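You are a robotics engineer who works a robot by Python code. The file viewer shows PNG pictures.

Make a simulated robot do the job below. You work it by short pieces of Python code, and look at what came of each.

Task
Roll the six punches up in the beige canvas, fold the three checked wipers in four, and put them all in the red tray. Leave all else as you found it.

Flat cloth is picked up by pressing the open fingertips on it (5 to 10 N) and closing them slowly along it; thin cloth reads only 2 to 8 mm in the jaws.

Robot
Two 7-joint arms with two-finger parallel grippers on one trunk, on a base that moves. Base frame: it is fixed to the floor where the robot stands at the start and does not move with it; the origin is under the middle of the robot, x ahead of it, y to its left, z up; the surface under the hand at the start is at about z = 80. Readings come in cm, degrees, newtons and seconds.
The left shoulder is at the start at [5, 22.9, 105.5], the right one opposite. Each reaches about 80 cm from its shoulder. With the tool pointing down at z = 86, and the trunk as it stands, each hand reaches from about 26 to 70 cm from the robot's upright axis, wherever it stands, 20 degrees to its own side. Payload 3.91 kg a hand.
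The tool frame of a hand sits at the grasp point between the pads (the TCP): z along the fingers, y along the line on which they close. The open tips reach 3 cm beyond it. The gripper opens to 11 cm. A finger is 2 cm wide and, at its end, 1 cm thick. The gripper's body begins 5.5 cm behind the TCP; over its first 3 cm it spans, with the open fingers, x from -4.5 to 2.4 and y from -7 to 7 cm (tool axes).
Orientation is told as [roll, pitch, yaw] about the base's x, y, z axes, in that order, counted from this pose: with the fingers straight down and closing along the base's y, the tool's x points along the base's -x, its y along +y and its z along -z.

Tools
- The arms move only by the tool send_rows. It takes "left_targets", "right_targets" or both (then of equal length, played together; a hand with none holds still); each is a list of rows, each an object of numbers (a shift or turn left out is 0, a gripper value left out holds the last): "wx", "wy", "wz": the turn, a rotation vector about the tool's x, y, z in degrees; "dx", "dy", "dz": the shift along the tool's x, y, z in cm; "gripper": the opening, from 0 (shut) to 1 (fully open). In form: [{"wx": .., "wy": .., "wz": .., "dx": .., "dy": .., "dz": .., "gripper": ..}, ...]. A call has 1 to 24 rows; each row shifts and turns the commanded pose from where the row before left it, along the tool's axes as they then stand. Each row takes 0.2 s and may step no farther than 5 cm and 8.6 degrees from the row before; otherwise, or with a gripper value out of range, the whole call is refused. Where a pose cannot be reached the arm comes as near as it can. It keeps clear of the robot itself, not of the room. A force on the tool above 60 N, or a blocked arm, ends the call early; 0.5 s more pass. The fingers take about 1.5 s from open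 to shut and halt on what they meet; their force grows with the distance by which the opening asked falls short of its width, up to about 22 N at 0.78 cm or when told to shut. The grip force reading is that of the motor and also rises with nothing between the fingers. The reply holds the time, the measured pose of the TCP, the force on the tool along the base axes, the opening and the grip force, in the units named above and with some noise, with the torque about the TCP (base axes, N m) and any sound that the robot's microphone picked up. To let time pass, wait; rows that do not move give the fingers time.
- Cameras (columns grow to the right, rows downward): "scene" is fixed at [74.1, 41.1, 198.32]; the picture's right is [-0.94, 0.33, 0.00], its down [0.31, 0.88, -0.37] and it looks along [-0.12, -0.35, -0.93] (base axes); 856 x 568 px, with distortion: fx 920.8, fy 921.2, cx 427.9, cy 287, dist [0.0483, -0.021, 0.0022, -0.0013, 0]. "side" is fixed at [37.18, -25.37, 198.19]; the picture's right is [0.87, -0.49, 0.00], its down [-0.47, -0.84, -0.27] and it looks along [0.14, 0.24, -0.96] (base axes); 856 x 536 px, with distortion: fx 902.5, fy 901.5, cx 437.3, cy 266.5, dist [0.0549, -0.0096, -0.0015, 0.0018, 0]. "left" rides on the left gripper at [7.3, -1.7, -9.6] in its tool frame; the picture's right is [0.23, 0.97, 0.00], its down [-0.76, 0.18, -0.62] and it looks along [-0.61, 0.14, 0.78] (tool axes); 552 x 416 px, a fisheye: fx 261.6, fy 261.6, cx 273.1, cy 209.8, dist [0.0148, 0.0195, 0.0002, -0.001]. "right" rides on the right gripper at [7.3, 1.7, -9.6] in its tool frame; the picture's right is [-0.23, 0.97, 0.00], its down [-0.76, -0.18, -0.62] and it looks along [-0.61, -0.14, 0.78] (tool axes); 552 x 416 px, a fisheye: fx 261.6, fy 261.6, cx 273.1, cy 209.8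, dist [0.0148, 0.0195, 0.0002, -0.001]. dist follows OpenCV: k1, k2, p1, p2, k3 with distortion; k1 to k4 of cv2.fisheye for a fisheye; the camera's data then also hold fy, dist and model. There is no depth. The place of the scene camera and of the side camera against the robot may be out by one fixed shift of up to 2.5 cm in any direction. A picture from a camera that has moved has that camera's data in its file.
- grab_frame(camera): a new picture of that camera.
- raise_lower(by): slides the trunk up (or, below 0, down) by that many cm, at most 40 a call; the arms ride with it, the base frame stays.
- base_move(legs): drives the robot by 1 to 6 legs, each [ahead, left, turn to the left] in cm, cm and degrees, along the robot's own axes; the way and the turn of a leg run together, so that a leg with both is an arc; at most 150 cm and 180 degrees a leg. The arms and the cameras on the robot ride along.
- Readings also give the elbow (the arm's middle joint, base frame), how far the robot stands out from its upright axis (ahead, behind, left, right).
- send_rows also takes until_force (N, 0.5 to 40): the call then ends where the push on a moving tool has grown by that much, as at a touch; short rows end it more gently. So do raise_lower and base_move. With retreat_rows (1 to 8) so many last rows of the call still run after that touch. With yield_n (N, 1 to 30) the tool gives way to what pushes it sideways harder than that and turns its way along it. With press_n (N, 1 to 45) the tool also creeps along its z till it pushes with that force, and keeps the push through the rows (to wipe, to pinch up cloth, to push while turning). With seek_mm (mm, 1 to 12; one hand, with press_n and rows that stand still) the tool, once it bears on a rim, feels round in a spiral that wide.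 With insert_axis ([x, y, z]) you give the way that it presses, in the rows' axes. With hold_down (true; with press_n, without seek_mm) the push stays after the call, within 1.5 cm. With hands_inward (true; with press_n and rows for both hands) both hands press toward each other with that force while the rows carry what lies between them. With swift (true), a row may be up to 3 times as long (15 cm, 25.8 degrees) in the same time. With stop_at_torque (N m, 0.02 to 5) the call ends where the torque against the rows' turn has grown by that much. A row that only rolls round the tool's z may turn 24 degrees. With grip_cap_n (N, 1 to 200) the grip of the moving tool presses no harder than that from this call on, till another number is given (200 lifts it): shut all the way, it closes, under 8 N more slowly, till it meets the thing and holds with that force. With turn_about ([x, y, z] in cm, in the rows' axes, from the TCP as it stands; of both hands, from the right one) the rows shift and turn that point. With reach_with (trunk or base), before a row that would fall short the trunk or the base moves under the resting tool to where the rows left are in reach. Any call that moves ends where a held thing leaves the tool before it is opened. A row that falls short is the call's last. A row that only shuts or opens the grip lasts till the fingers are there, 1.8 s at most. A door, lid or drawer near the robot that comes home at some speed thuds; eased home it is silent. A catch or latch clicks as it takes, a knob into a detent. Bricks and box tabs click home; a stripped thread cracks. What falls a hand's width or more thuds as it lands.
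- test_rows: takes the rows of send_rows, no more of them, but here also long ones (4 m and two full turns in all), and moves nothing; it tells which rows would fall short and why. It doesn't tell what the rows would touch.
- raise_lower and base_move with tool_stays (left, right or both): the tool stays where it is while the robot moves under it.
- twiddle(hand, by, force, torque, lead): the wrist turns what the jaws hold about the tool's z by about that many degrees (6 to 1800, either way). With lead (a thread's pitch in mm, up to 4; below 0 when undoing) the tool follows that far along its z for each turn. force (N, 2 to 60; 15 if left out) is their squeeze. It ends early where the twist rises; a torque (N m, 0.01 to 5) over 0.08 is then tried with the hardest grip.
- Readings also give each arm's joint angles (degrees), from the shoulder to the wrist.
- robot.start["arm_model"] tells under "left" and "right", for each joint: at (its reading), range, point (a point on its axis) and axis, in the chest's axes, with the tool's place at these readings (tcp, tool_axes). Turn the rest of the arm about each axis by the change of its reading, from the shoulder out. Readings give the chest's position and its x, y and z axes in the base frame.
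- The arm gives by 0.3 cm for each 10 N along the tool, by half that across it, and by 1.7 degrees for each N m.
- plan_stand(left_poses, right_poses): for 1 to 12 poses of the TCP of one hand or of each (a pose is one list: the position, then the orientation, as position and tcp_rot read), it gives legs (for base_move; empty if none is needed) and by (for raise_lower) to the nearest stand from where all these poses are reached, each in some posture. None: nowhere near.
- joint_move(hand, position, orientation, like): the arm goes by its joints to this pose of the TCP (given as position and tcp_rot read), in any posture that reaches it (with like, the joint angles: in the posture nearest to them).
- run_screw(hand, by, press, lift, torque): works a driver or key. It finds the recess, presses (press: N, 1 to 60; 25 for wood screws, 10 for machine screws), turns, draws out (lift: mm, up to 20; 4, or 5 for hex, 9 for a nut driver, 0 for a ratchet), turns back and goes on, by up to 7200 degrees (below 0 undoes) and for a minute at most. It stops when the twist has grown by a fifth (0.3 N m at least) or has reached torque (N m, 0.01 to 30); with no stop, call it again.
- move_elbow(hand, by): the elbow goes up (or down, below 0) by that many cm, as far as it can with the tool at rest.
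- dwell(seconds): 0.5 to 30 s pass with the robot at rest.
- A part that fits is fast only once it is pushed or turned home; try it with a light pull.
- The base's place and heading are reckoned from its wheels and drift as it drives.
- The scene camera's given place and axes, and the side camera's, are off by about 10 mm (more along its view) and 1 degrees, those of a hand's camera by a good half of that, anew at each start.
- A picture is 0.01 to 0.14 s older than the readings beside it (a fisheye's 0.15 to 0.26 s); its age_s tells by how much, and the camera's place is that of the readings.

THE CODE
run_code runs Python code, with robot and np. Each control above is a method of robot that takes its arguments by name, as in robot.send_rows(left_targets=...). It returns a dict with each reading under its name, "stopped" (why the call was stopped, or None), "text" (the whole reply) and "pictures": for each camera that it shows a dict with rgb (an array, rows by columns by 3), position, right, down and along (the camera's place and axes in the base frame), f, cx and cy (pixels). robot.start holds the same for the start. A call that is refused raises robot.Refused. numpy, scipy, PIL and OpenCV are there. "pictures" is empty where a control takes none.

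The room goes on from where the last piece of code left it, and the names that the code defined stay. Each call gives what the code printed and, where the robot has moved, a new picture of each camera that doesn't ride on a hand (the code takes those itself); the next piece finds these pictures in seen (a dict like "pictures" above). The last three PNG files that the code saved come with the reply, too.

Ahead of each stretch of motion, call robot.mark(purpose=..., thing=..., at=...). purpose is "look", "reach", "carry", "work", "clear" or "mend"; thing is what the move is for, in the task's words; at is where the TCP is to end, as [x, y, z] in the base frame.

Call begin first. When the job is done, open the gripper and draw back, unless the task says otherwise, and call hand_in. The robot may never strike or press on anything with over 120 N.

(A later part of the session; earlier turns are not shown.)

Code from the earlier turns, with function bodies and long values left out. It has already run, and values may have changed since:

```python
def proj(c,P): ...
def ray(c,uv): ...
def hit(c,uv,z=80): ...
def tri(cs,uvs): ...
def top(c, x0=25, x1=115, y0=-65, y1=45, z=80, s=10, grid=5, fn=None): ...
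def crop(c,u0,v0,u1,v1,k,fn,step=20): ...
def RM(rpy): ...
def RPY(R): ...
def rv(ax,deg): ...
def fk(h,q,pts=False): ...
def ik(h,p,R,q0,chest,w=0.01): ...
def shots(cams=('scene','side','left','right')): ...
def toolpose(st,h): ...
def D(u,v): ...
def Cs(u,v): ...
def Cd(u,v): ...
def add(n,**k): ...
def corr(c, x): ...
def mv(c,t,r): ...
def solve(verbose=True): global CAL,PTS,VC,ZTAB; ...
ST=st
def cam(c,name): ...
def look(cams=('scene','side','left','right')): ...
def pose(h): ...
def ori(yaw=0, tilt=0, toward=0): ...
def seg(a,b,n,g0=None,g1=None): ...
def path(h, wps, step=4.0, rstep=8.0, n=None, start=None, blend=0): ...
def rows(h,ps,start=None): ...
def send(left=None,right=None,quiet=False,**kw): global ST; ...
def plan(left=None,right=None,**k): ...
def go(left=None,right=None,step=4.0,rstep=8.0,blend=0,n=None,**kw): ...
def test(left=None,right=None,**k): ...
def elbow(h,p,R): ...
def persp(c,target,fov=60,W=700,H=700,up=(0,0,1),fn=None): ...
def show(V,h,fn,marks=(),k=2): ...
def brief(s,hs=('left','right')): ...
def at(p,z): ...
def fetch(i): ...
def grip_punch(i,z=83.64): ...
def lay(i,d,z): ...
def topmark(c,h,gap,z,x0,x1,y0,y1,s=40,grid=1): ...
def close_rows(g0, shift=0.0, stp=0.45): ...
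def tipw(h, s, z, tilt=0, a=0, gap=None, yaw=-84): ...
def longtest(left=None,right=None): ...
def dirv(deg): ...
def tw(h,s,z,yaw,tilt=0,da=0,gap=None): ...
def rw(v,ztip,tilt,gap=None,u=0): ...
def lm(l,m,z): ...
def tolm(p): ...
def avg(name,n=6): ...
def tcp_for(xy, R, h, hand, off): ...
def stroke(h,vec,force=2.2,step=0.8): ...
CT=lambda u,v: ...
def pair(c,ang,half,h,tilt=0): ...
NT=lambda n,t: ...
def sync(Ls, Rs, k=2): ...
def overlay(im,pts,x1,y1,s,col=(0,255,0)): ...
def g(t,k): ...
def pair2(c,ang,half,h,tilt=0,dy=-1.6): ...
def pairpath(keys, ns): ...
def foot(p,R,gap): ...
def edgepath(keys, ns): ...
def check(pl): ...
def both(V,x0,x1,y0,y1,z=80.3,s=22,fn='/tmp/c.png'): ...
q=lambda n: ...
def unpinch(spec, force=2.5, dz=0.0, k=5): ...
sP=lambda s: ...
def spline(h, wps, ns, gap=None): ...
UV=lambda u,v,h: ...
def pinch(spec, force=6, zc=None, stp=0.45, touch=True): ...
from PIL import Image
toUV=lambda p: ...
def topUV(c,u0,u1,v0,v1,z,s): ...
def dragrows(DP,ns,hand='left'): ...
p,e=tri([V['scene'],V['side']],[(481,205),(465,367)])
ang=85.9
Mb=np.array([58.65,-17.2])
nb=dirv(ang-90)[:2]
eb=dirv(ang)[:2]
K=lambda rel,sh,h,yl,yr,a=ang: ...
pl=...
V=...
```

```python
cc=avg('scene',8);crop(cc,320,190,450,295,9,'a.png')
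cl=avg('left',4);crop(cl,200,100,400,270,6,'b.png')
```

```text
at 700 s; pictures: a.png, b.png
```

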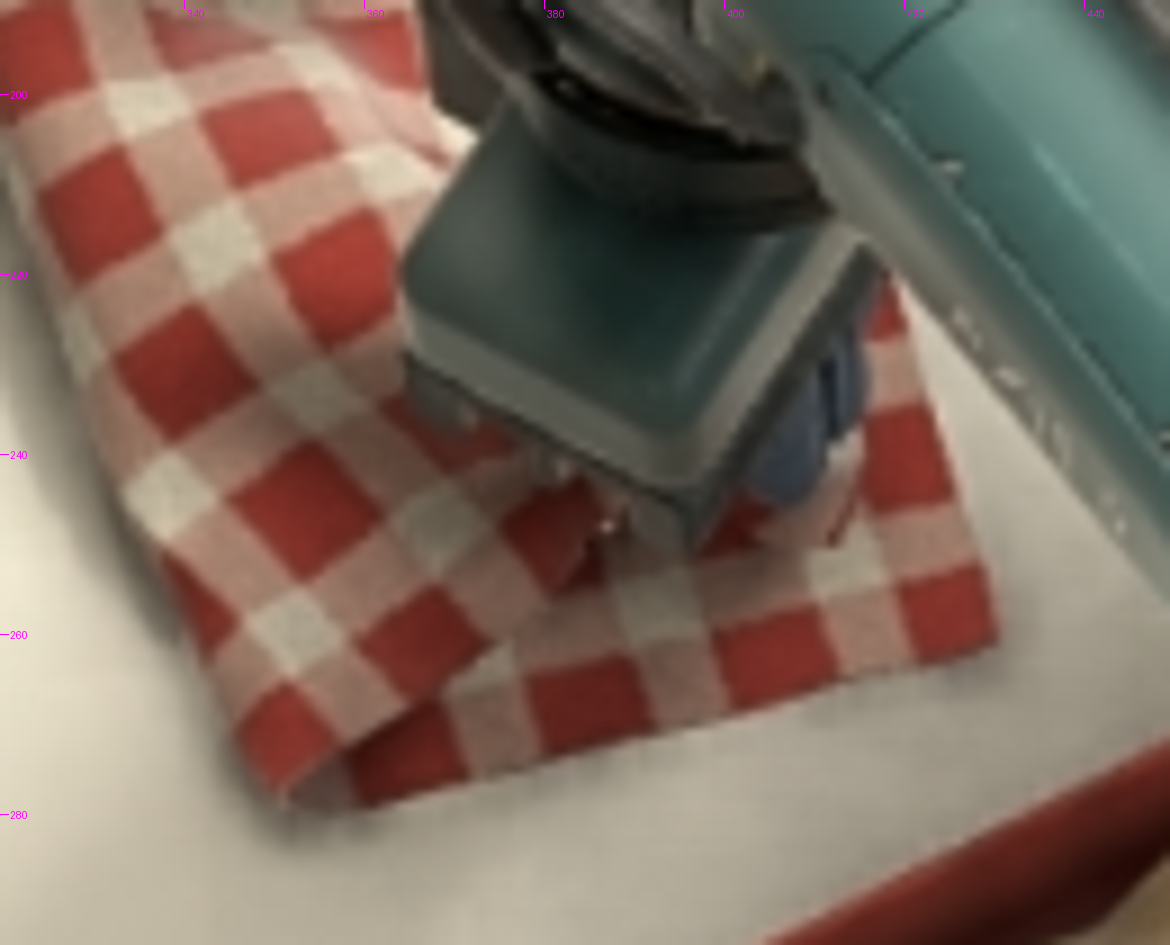

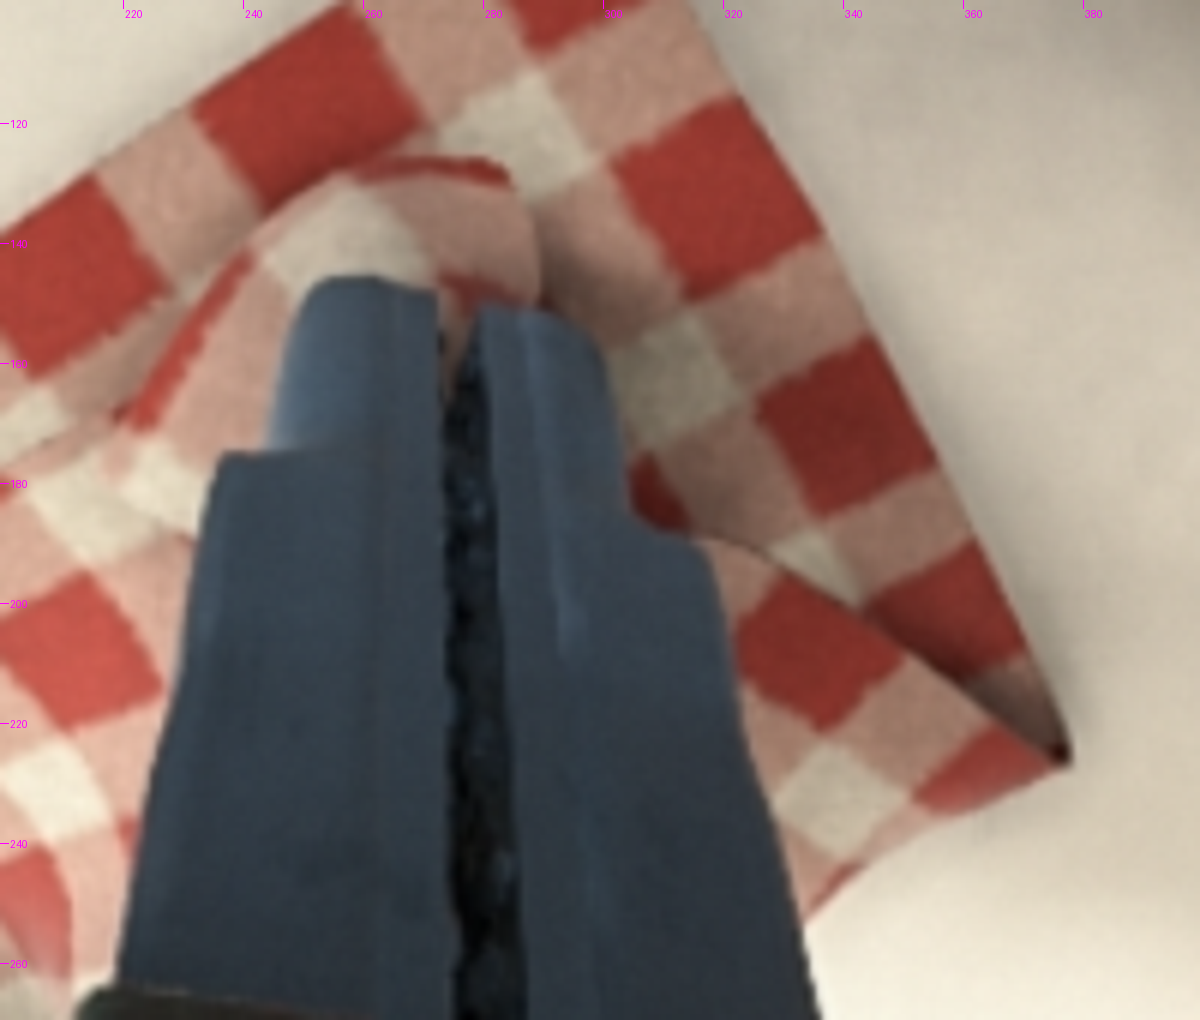

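```python
robot.mark(purpose='work',thing='red checked wiper',at=[61.3,-8.0,84.0])
go(left=[((61.8,-7.25,85.2),ori(ang-135)),((61.3,-7.95,84.05),ori(ang-135))],right=[((60.4,-26.25,84.8),ori(ang-225)),((60.1,-26.2,83.65),ori(ang-225))],step=0.6,quiet=True)
e=dirv(ang)
robot.mark(purpose='clear',thing='red checked wiper',at=[61.4,-6.4,83.6])
unpinch({'left':(3.4,1.6*e),'right':(3.4,-1.15*e)},force=2.5,dz=0.45)
V=look(('left','right'));show(V,'left','b.png');show(V,'right','c.png')
```

```text
l [61.46 -6.35 84.  ] [  0.   -0.2 -49. ] F [-0.2 -0.6  0.2] gap 3.4 gf 0.0 elb [ 52.  22. 108.]
  r [ 60.01 -27.28  83.03] [   0.2    0.2 -139.2] F [-0.1  0.6  2.5] gap 3.37 gf 0.1 elb [ 50. -55. 108.]
at 703 s; pictures: scene, side, b.png, c.png
```

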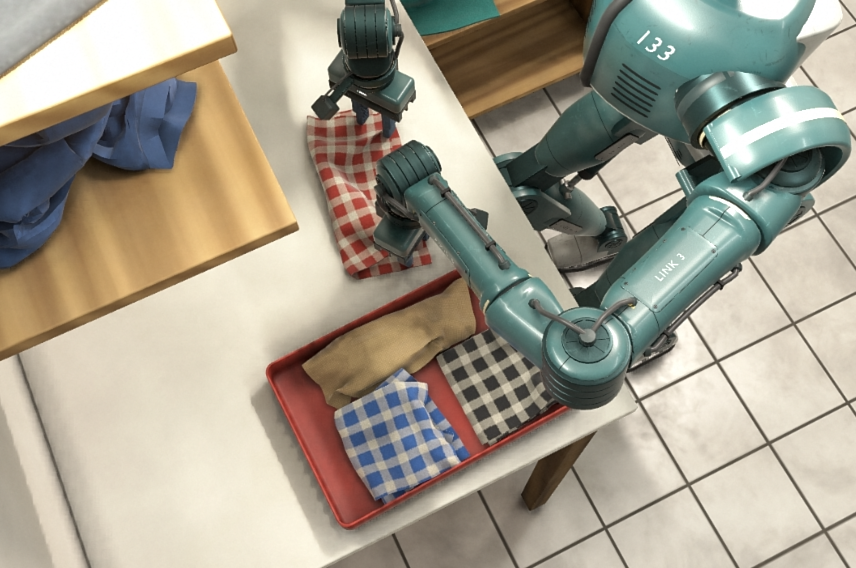

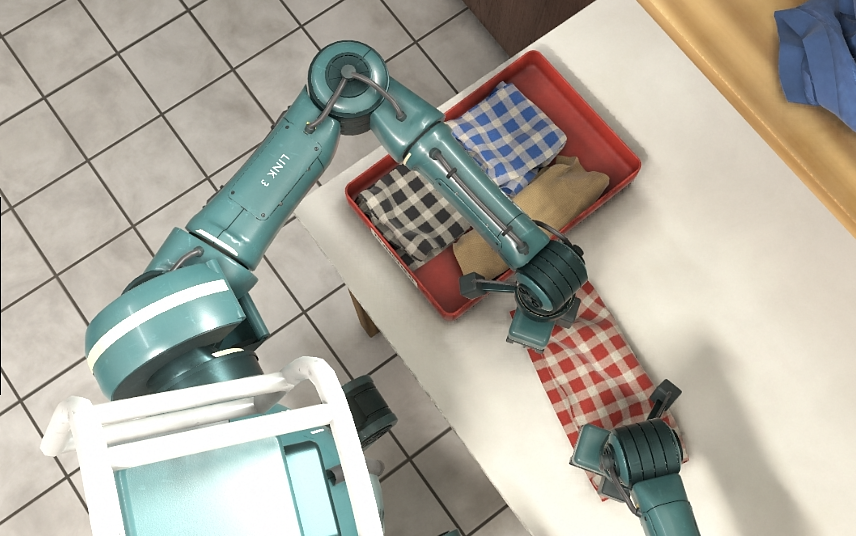

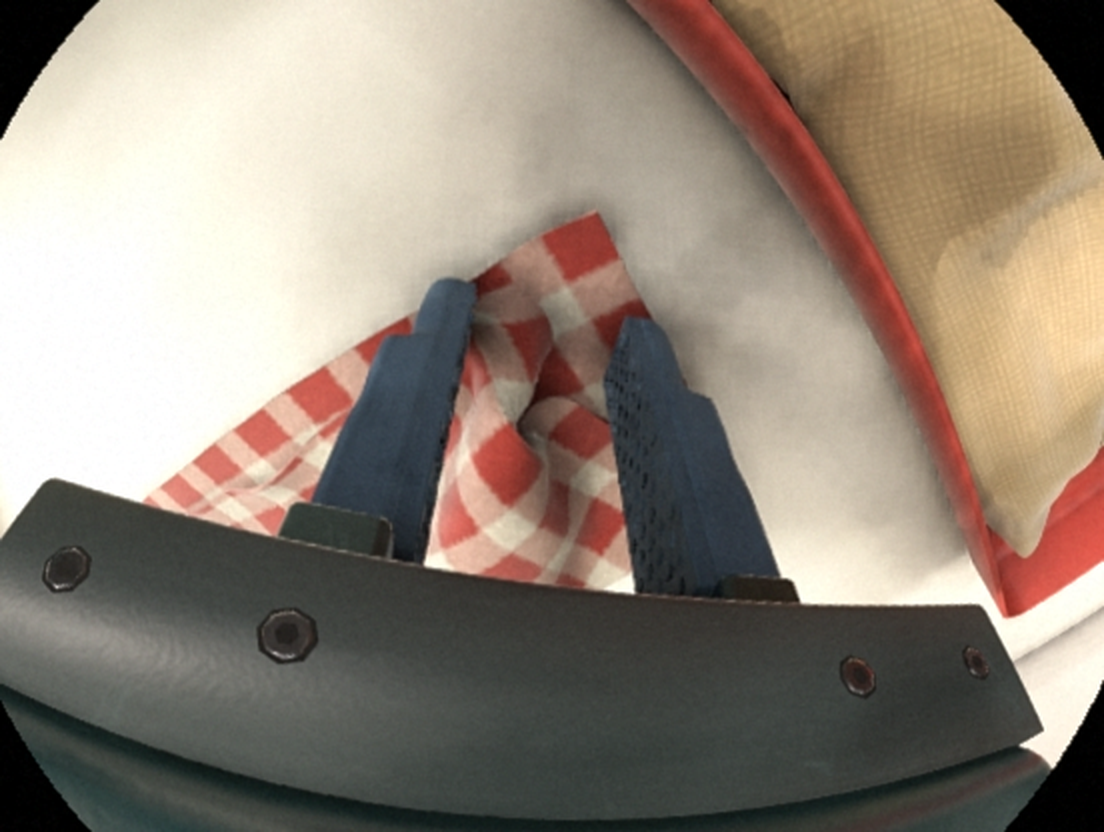

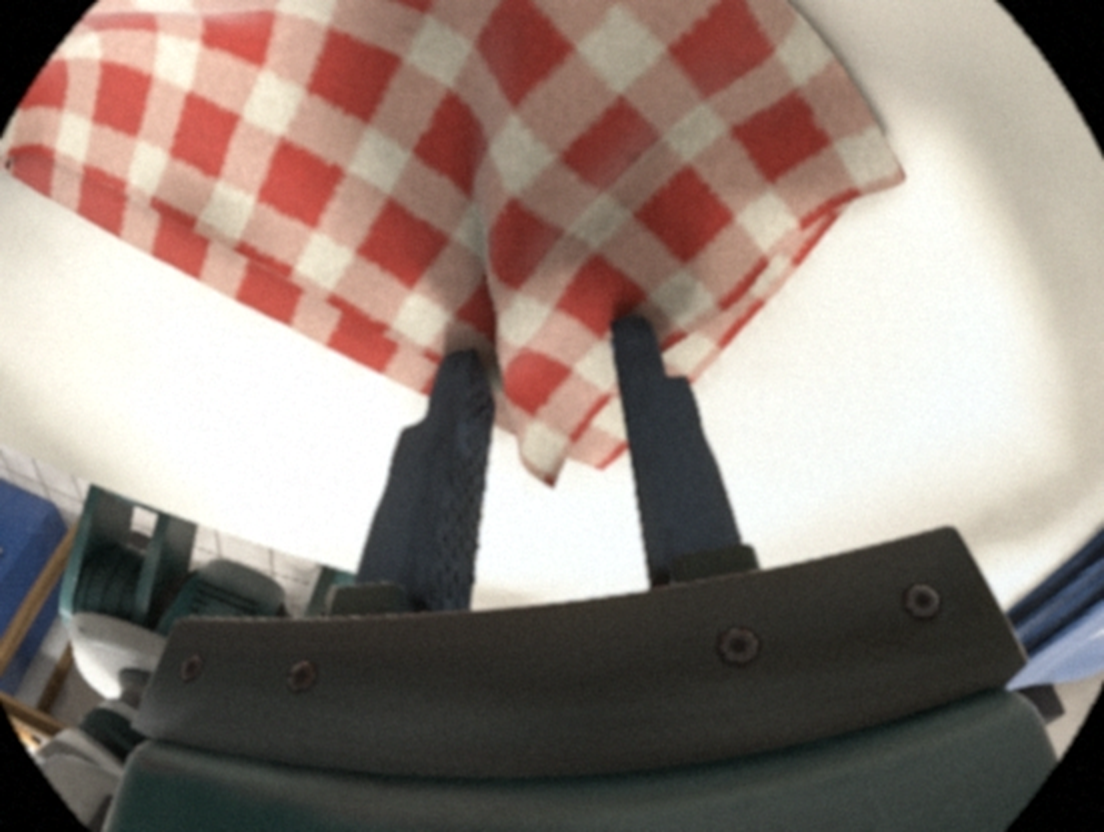

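```python
robot.mark(purpose='reach',thing='red checked wiper, end of the folded strip',at=[63.8,-27.5,86.3])
pL=pose('left')[0];pR=pose('right')[0]
rl=spline('left',[(pL+[0,0,3.0],ori(-48)),((62.4,-16,90),ori(-26)),((63.7,-26.7,88.0),ori(-5)),((63.8,-27.5,86.3),ori(-4))],[3,4,5,2])
for i,r in enumerate(rl):
    if i>=4: r['gripper']=4.5/11
rr=spline('right',[(pR+[0,0,3.0],ori(-139)),((56,-38,92),ori(-137)),((53,-48,94),ori(-135))],[3,4,5])
pl={'left':rl,'right':rr+[{}]*2}
if check(pl):
    send(**pl)
    V=look();both(V,46,82,-38,4,80.3,20,'a.png');show(V,'left','b.png')
    Image.fromarray(top(V['left'],x0=53,x1=73,y0=-35,y1=-17,z=80.3,s=45,grid=2)).save('c.png')
```

```text
every row is in reach
  l [ 63.8  -27.52  86.25] [ 0.1  0.1 -3.7] F [-0.2 -0.6  0.3] gap 4.51 gf 0.2 elb [ 54.   1. 108.]
  r [ 53.07 -48.03  93.97] [   0.    -0.1 -135. ] F [-0.1  0.   0.1] gap 3.37 gf 0.1 elb [ 31. -68. 108.]
at 707 s; pictures: scene, side, a.png, b.png, c.png
```

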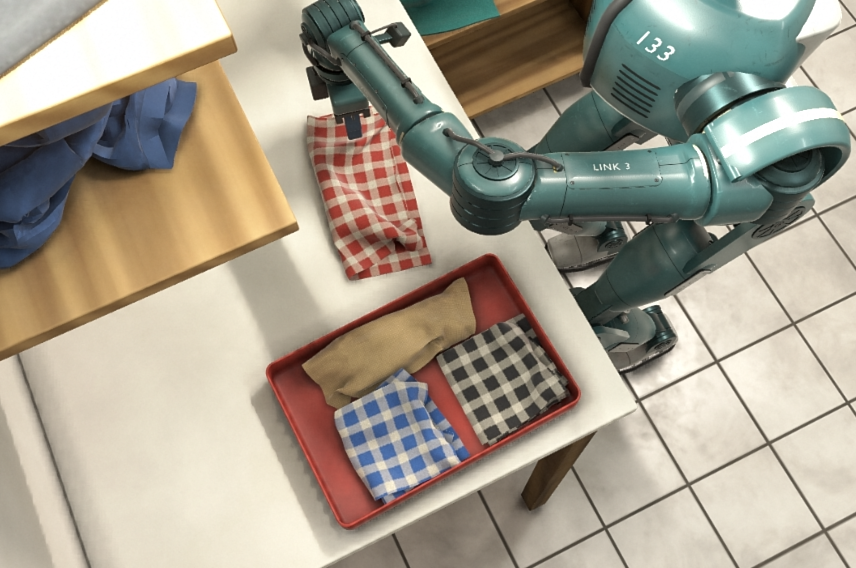

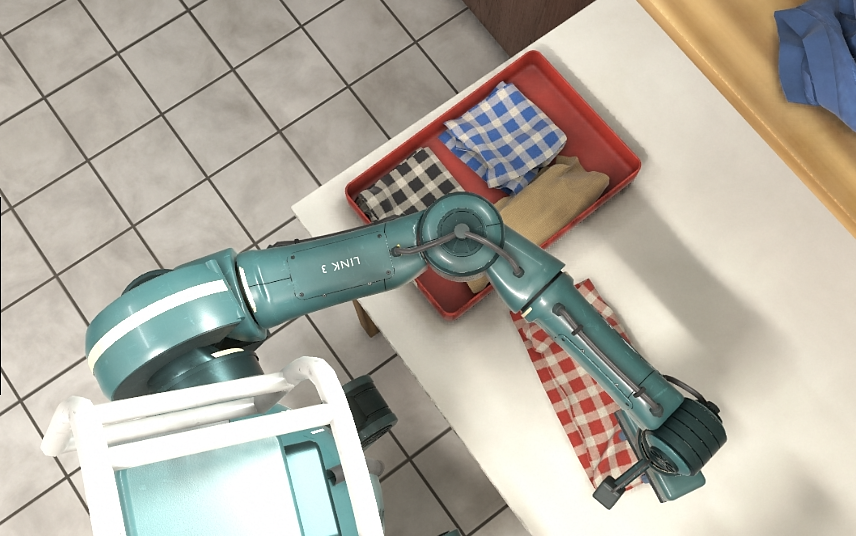

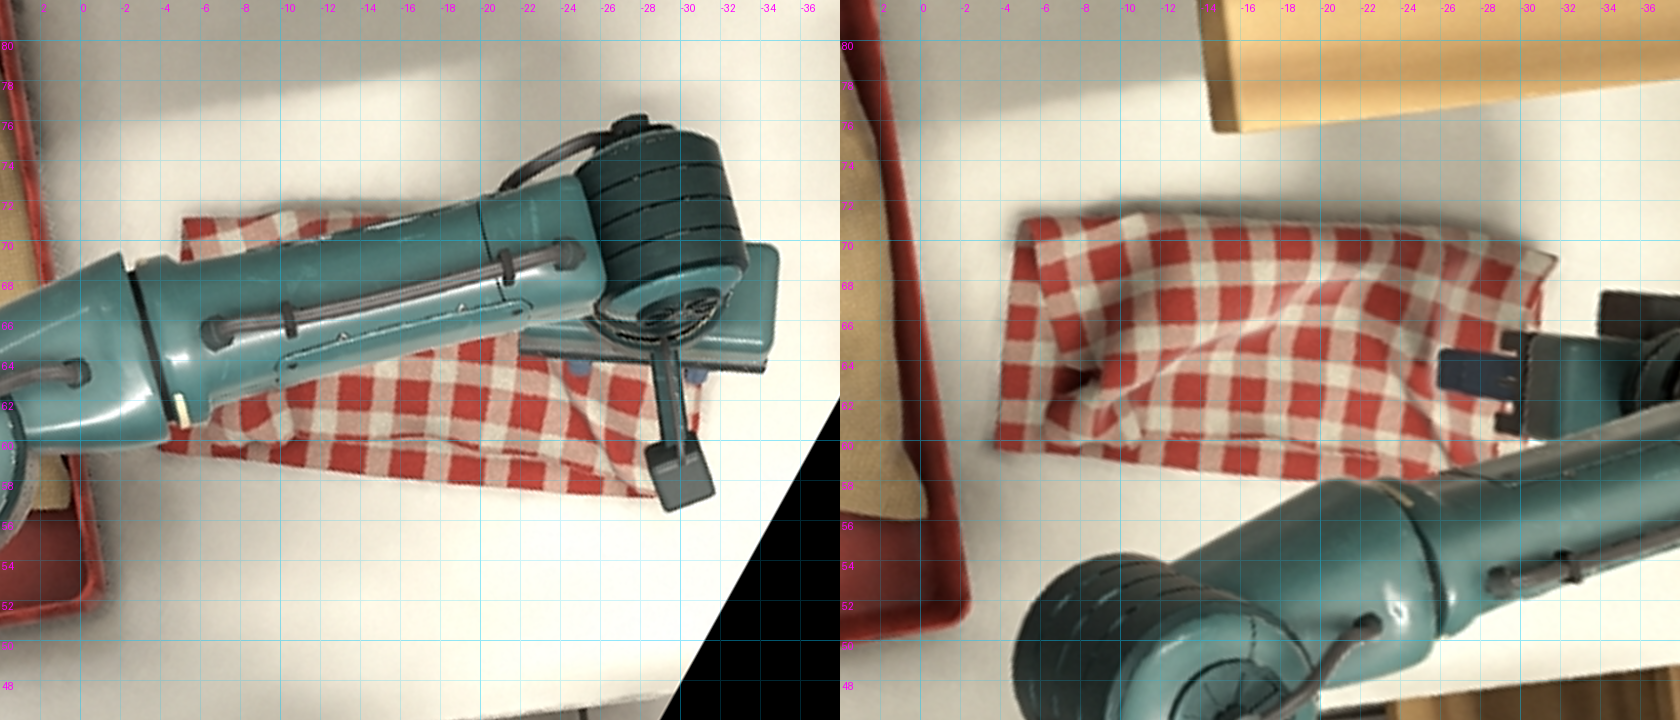

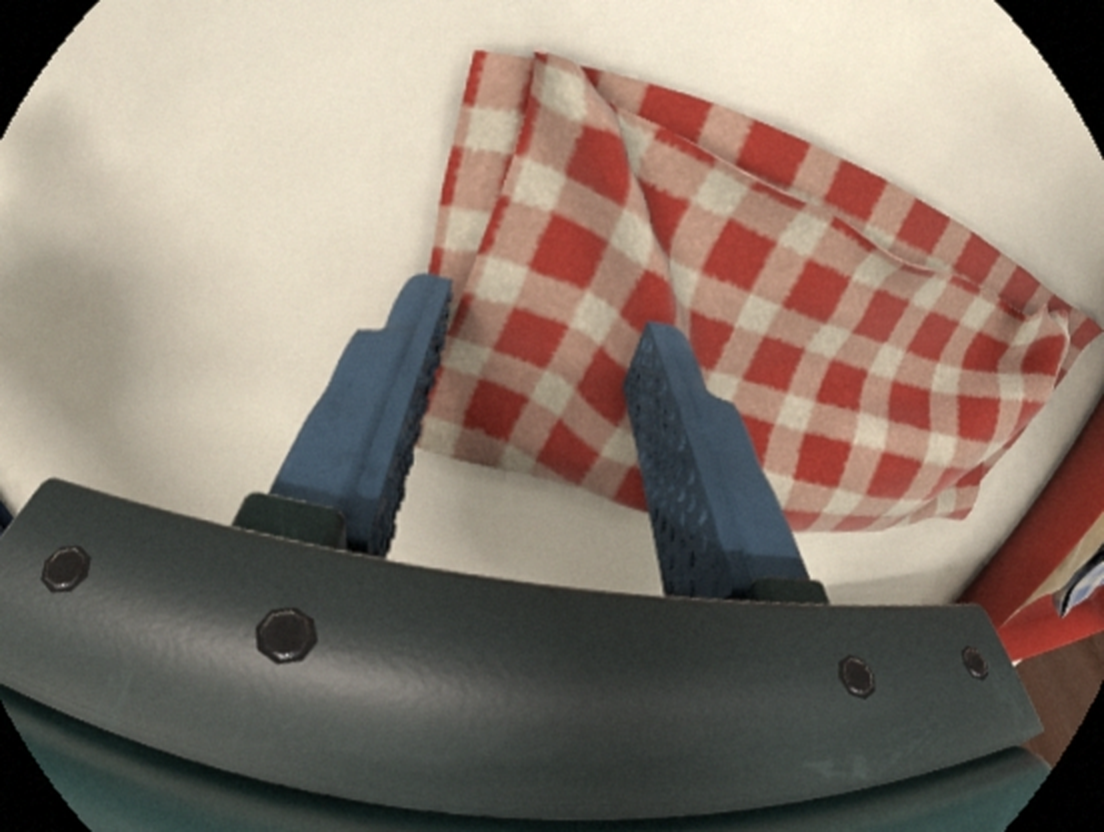

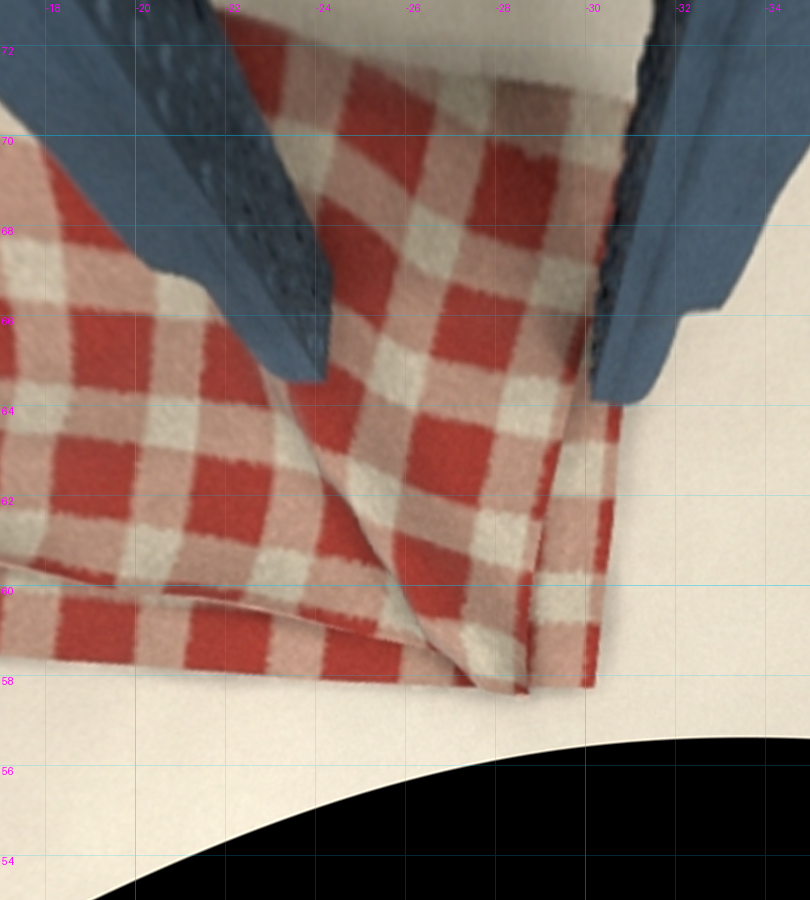

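```python
RS=ori(-7);cS=np.array([63.5,-27.45])
robot.mark(purpose='reach',thing='red checked wiper, end of the folded strip',at=[63.5,-27.45,83.4])
go(left=[(at(cS,84.5),RS)],step=1.0,quiet=True)
V=look(('left',))
im=top(V['left'],x0=55,x1=72,y0=-34,y1=-18,z=80.3,s=55,grid=2)
im=overlay(im,foot(at(cS,83),RS,4.5),72,-18,55);Image.fromarray(im).save('c.png')
```

```text
at 707 s; pictures: scene, side, c.png
```

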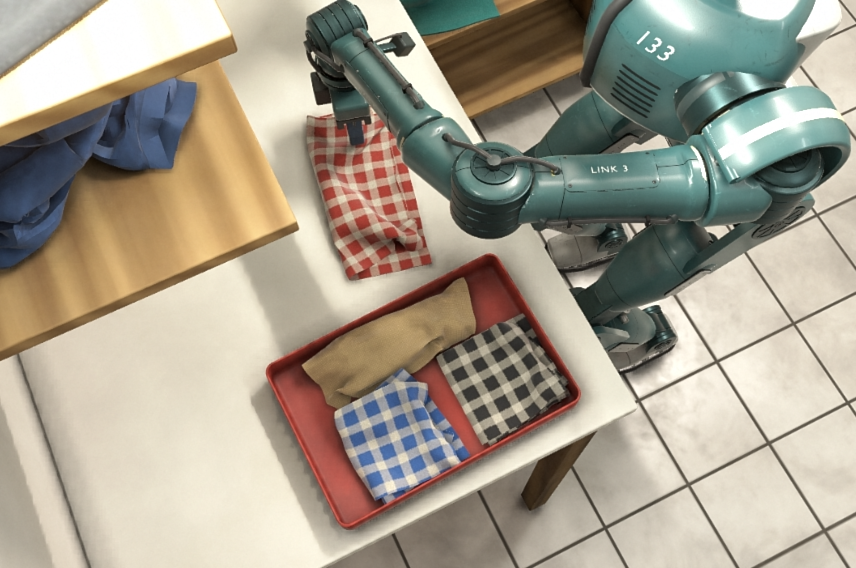

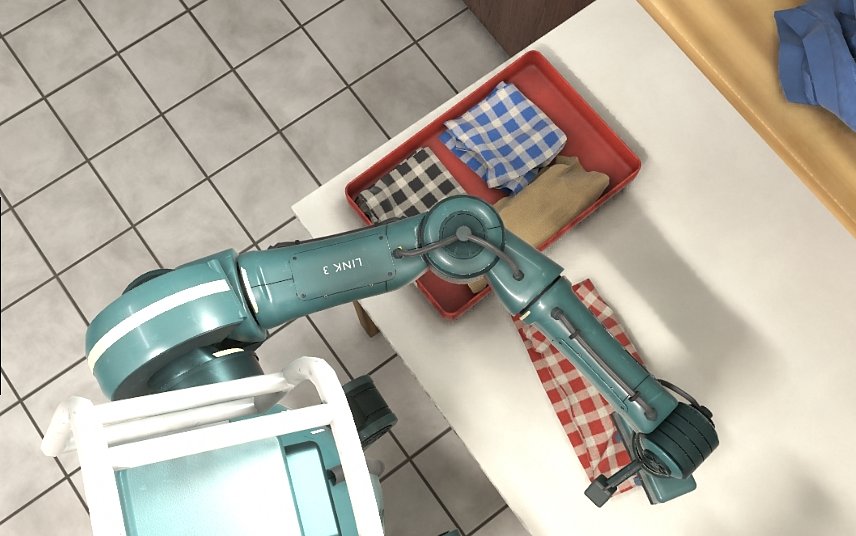

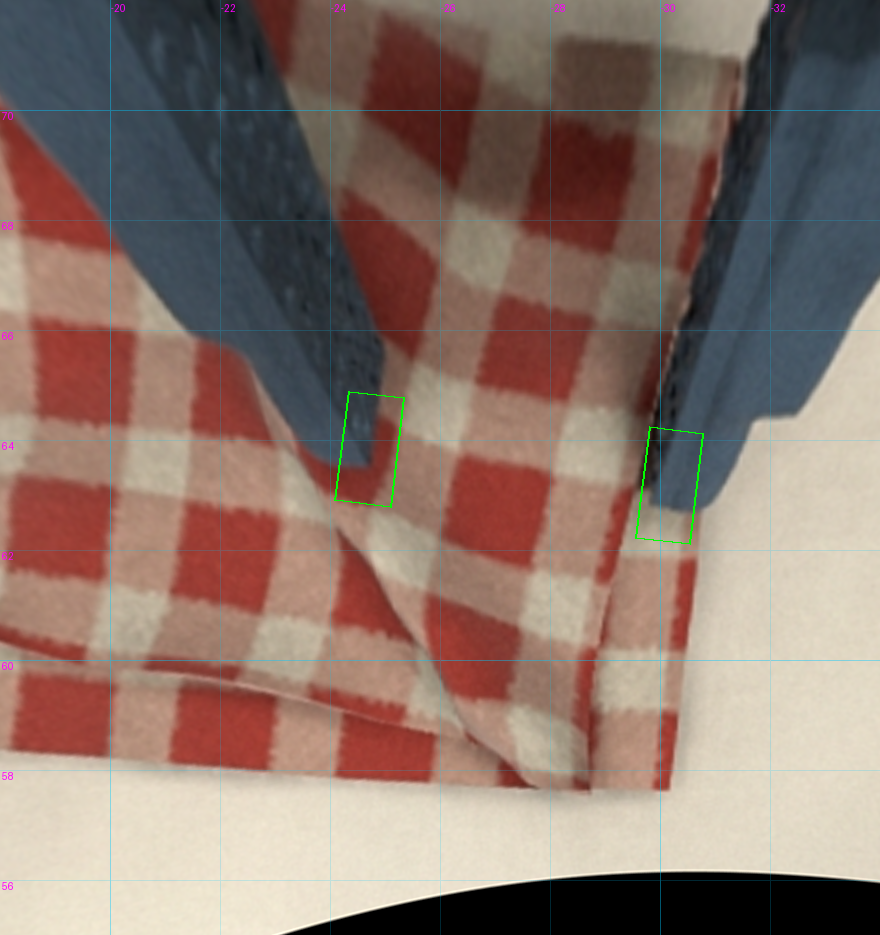

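```python
pinch({'left':(cS,RS,4.5,2.0*dirv(83))},force=7)
if ST['left_gripper_force']<9: send(left=[{'gripper':0.083},{},{'gripper':0.0},{},{}],press_n=7)
V=look();show(V,'left','b.png')
```

```text
l [ 63.79 -25.61  83.45] [-0.4 -0.3 -6.8] F [-1.2 -1.8  8.2] gap 0.85 gf 21.5 elb [ 54.   3. 107.]
at 711 s; pictures: scene, side, b.png
```

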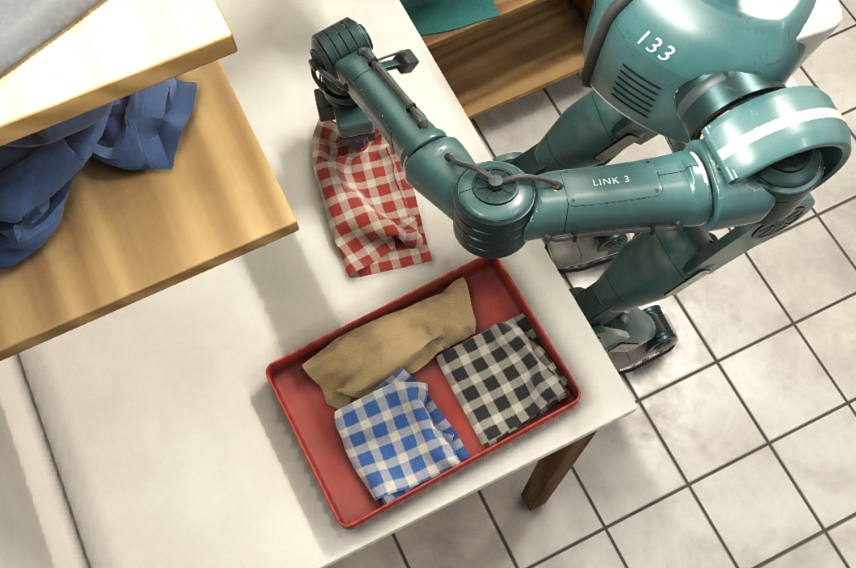

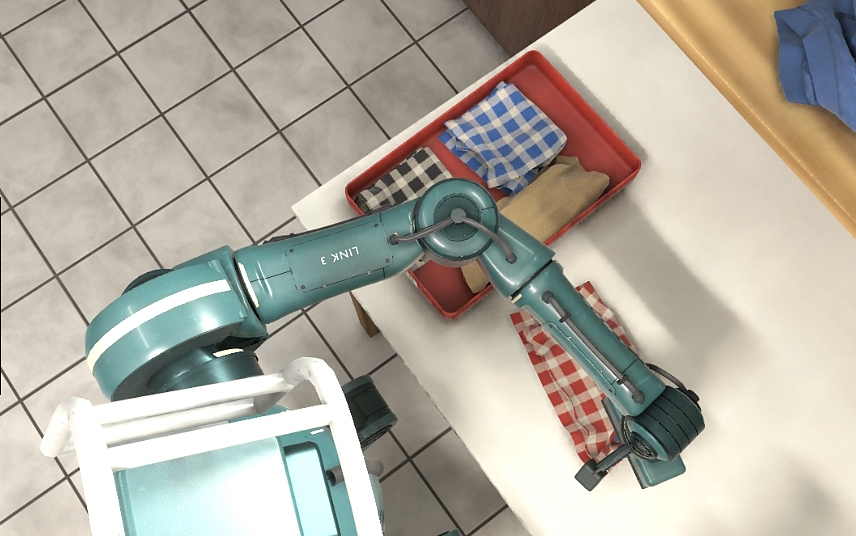

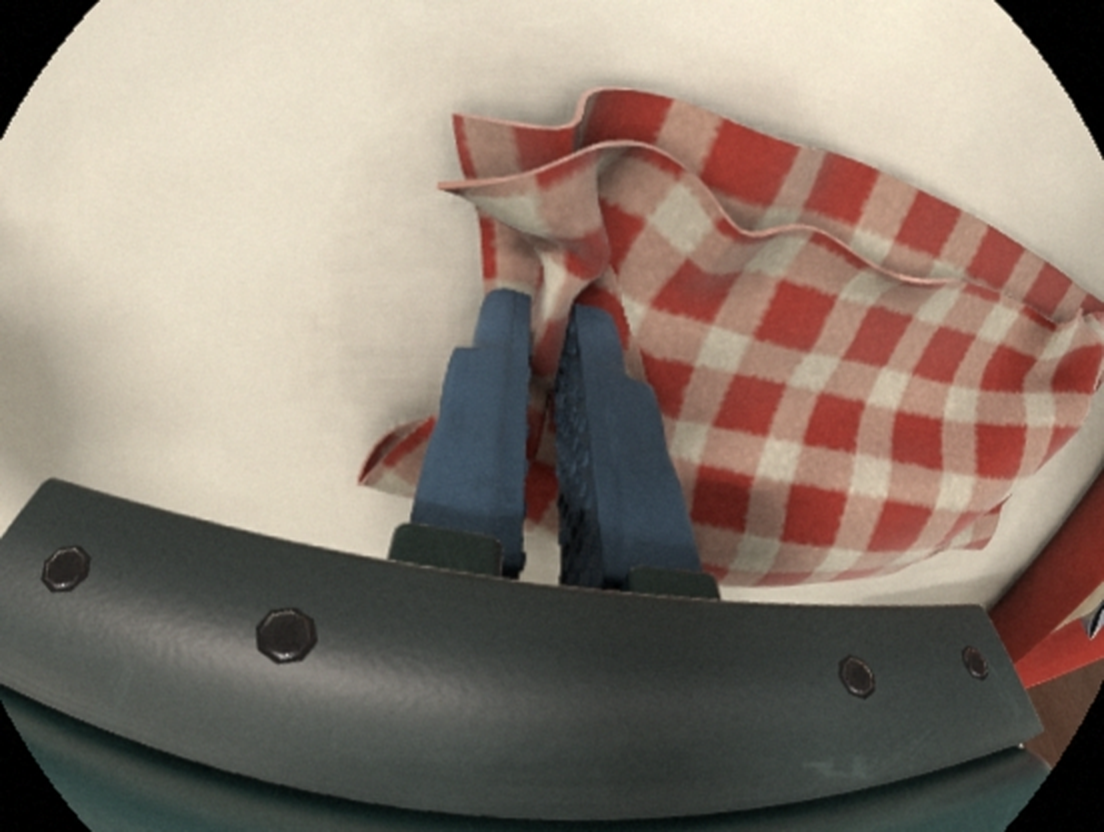

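```python
u0=2.0;v0=3.9
robot.mark(purpose='carry',thing='red checked wiper',at=[round(float(x),1) for x in UV(u0,v0,26)])
r=spline('left',[((63.9,-24.5,90),ori(-7)),((64.0,-18,101.5),ori(-9)),((63.6,-10,109.6),ori(-22))],[4,5,5])
if check({'left':r}):
    send(left=r)
    V=look();show(V,'left','b.png');crop(V['scene'],280,60,500,320,4,'a.png');crop(V['side'],470,200,720,420,4.5,'c.png')
```

```text
every row is in reach
  l [ 63.68  -9.92 109.28] [  0.3   0.3 -22.2] F [-0.3 -0.5 -0.1] gap 0.81 gf 21.8 elb [ 50.  16. 120.]
at 717 s; pictures: scene, side, b.png, a.png, c.png
```

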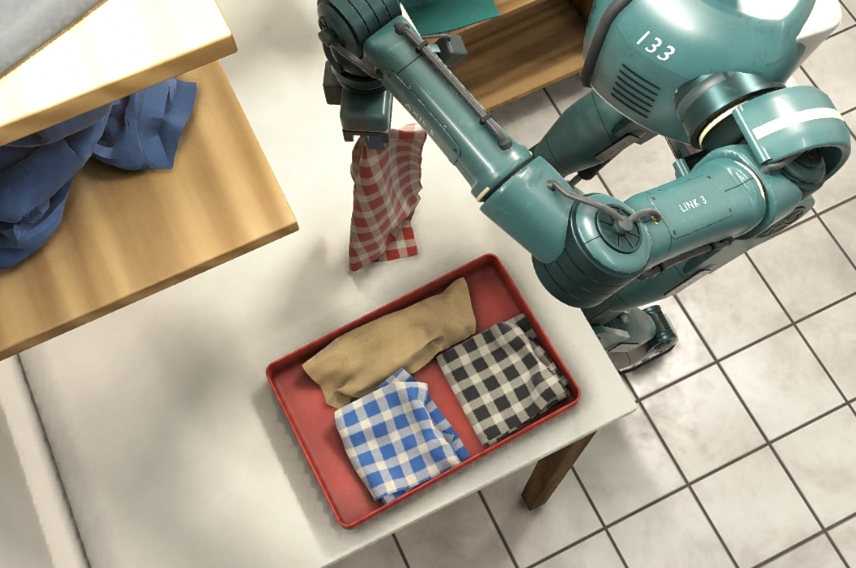

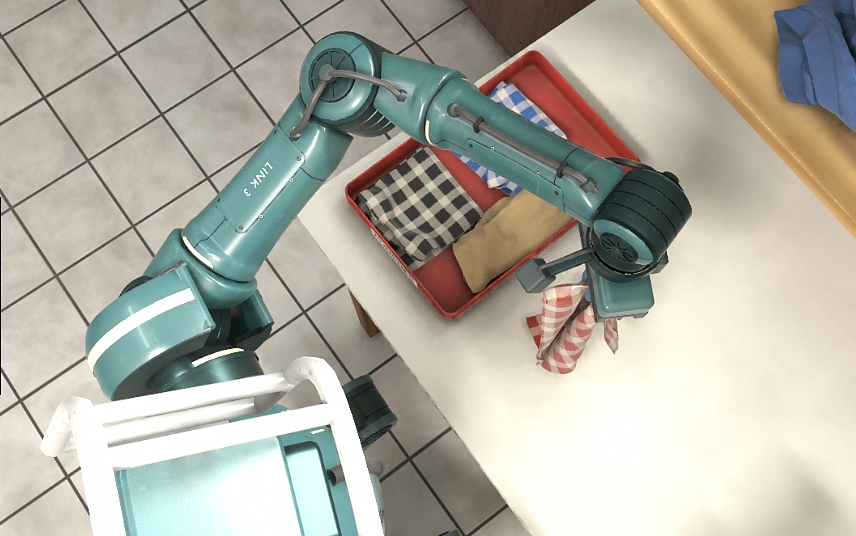

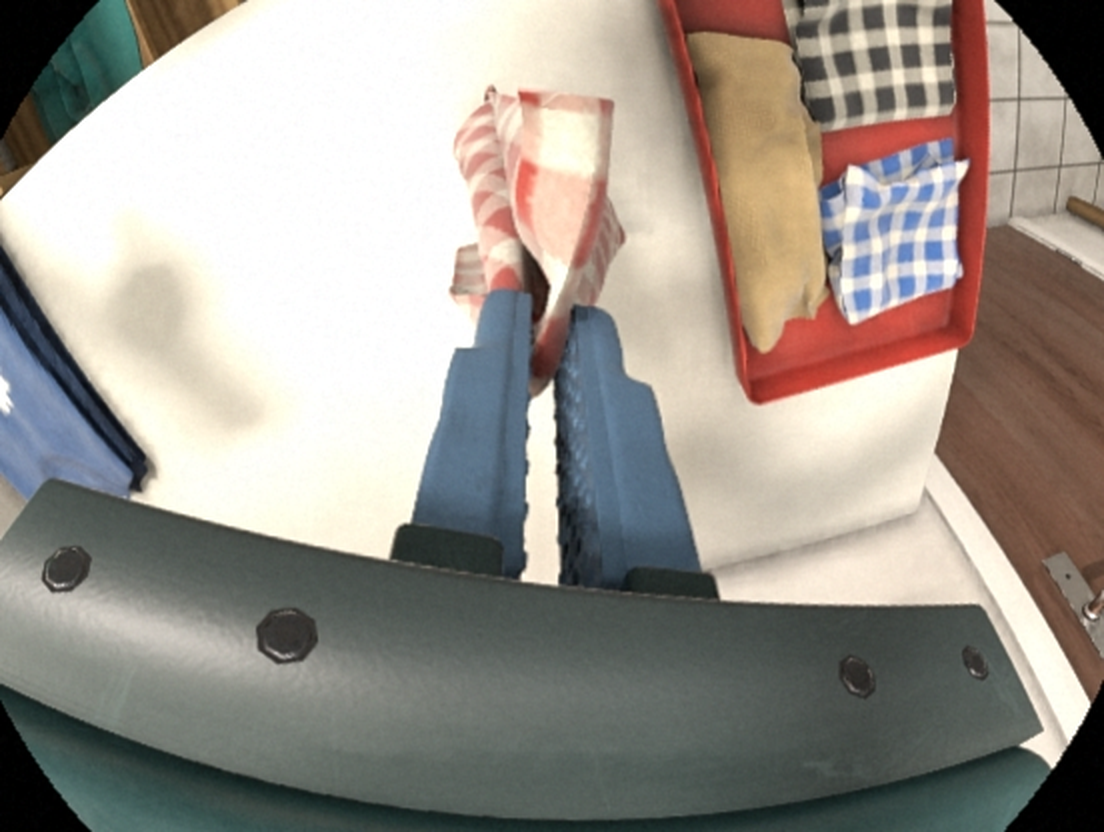

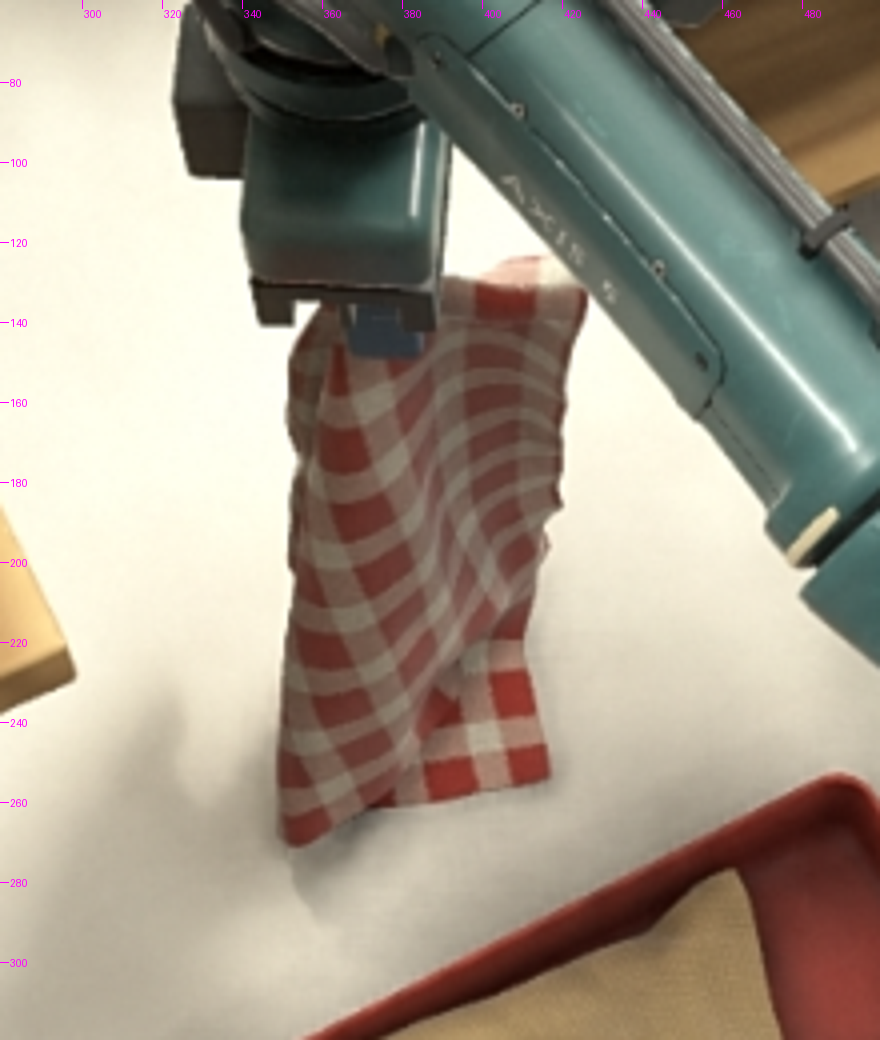

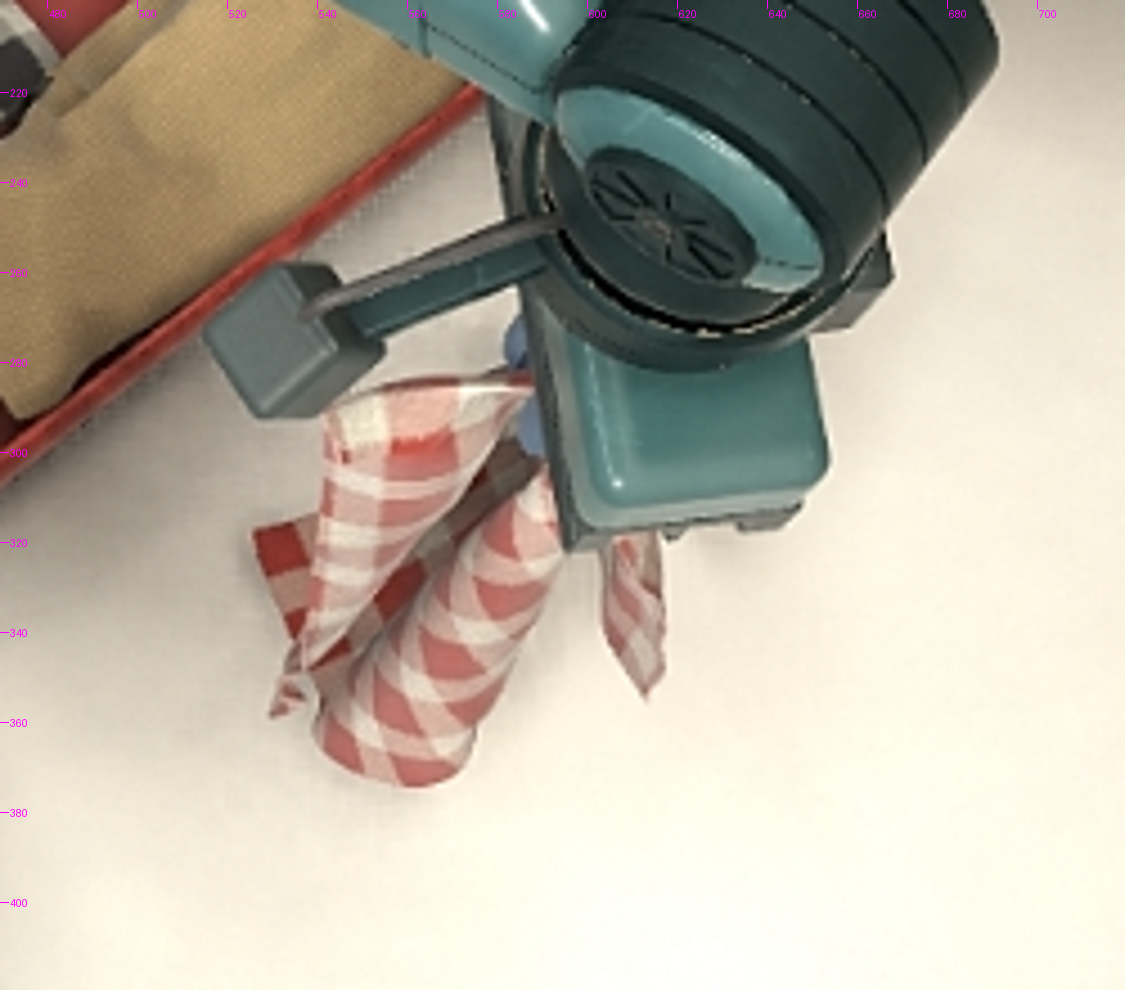

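```python
cl=avg('left',6);cs=avg('side',8);cc=avg('scene',8)
crop(cl,205,25,335,215,7,'a.png');crop(cs,515,270,635,385,10,'b.png');crop(cc,335,115,440,280,8,'c.png')
for nm,cs_,uv in(('dangling corner',[cs,cl],[(613,354),(226,147)]),('R2',[cs,cl,cc],[(544,300),(260,46),(412,124)]),('R1',[cs,cl],[(530,358),(245,44)]),('BL',[cs,cc],[(526,318),(417,254)]),('fold bottom',[cc,cl],[(352,271),(312,118)])):
    p,e=tri(cs_,uv);print(nm,np.round(p,1),np.round(e,2))
```

```text
dangling corner [ 66.5 -15.7  92.8] [1.53 1.53]
R2 [ 58.5  -9.5 107.1] [0.58 0.34 0.89]
R1 [ 58.1 -11.6  85.7] [0.55 0.55]
BL [61.  -5.7 80.1] [0.04 0.04]
fold bottom [70.1 -5.2 82.4] [0.21 0.21]
at 718 s; pictures: a.png, b.png, c.png
```

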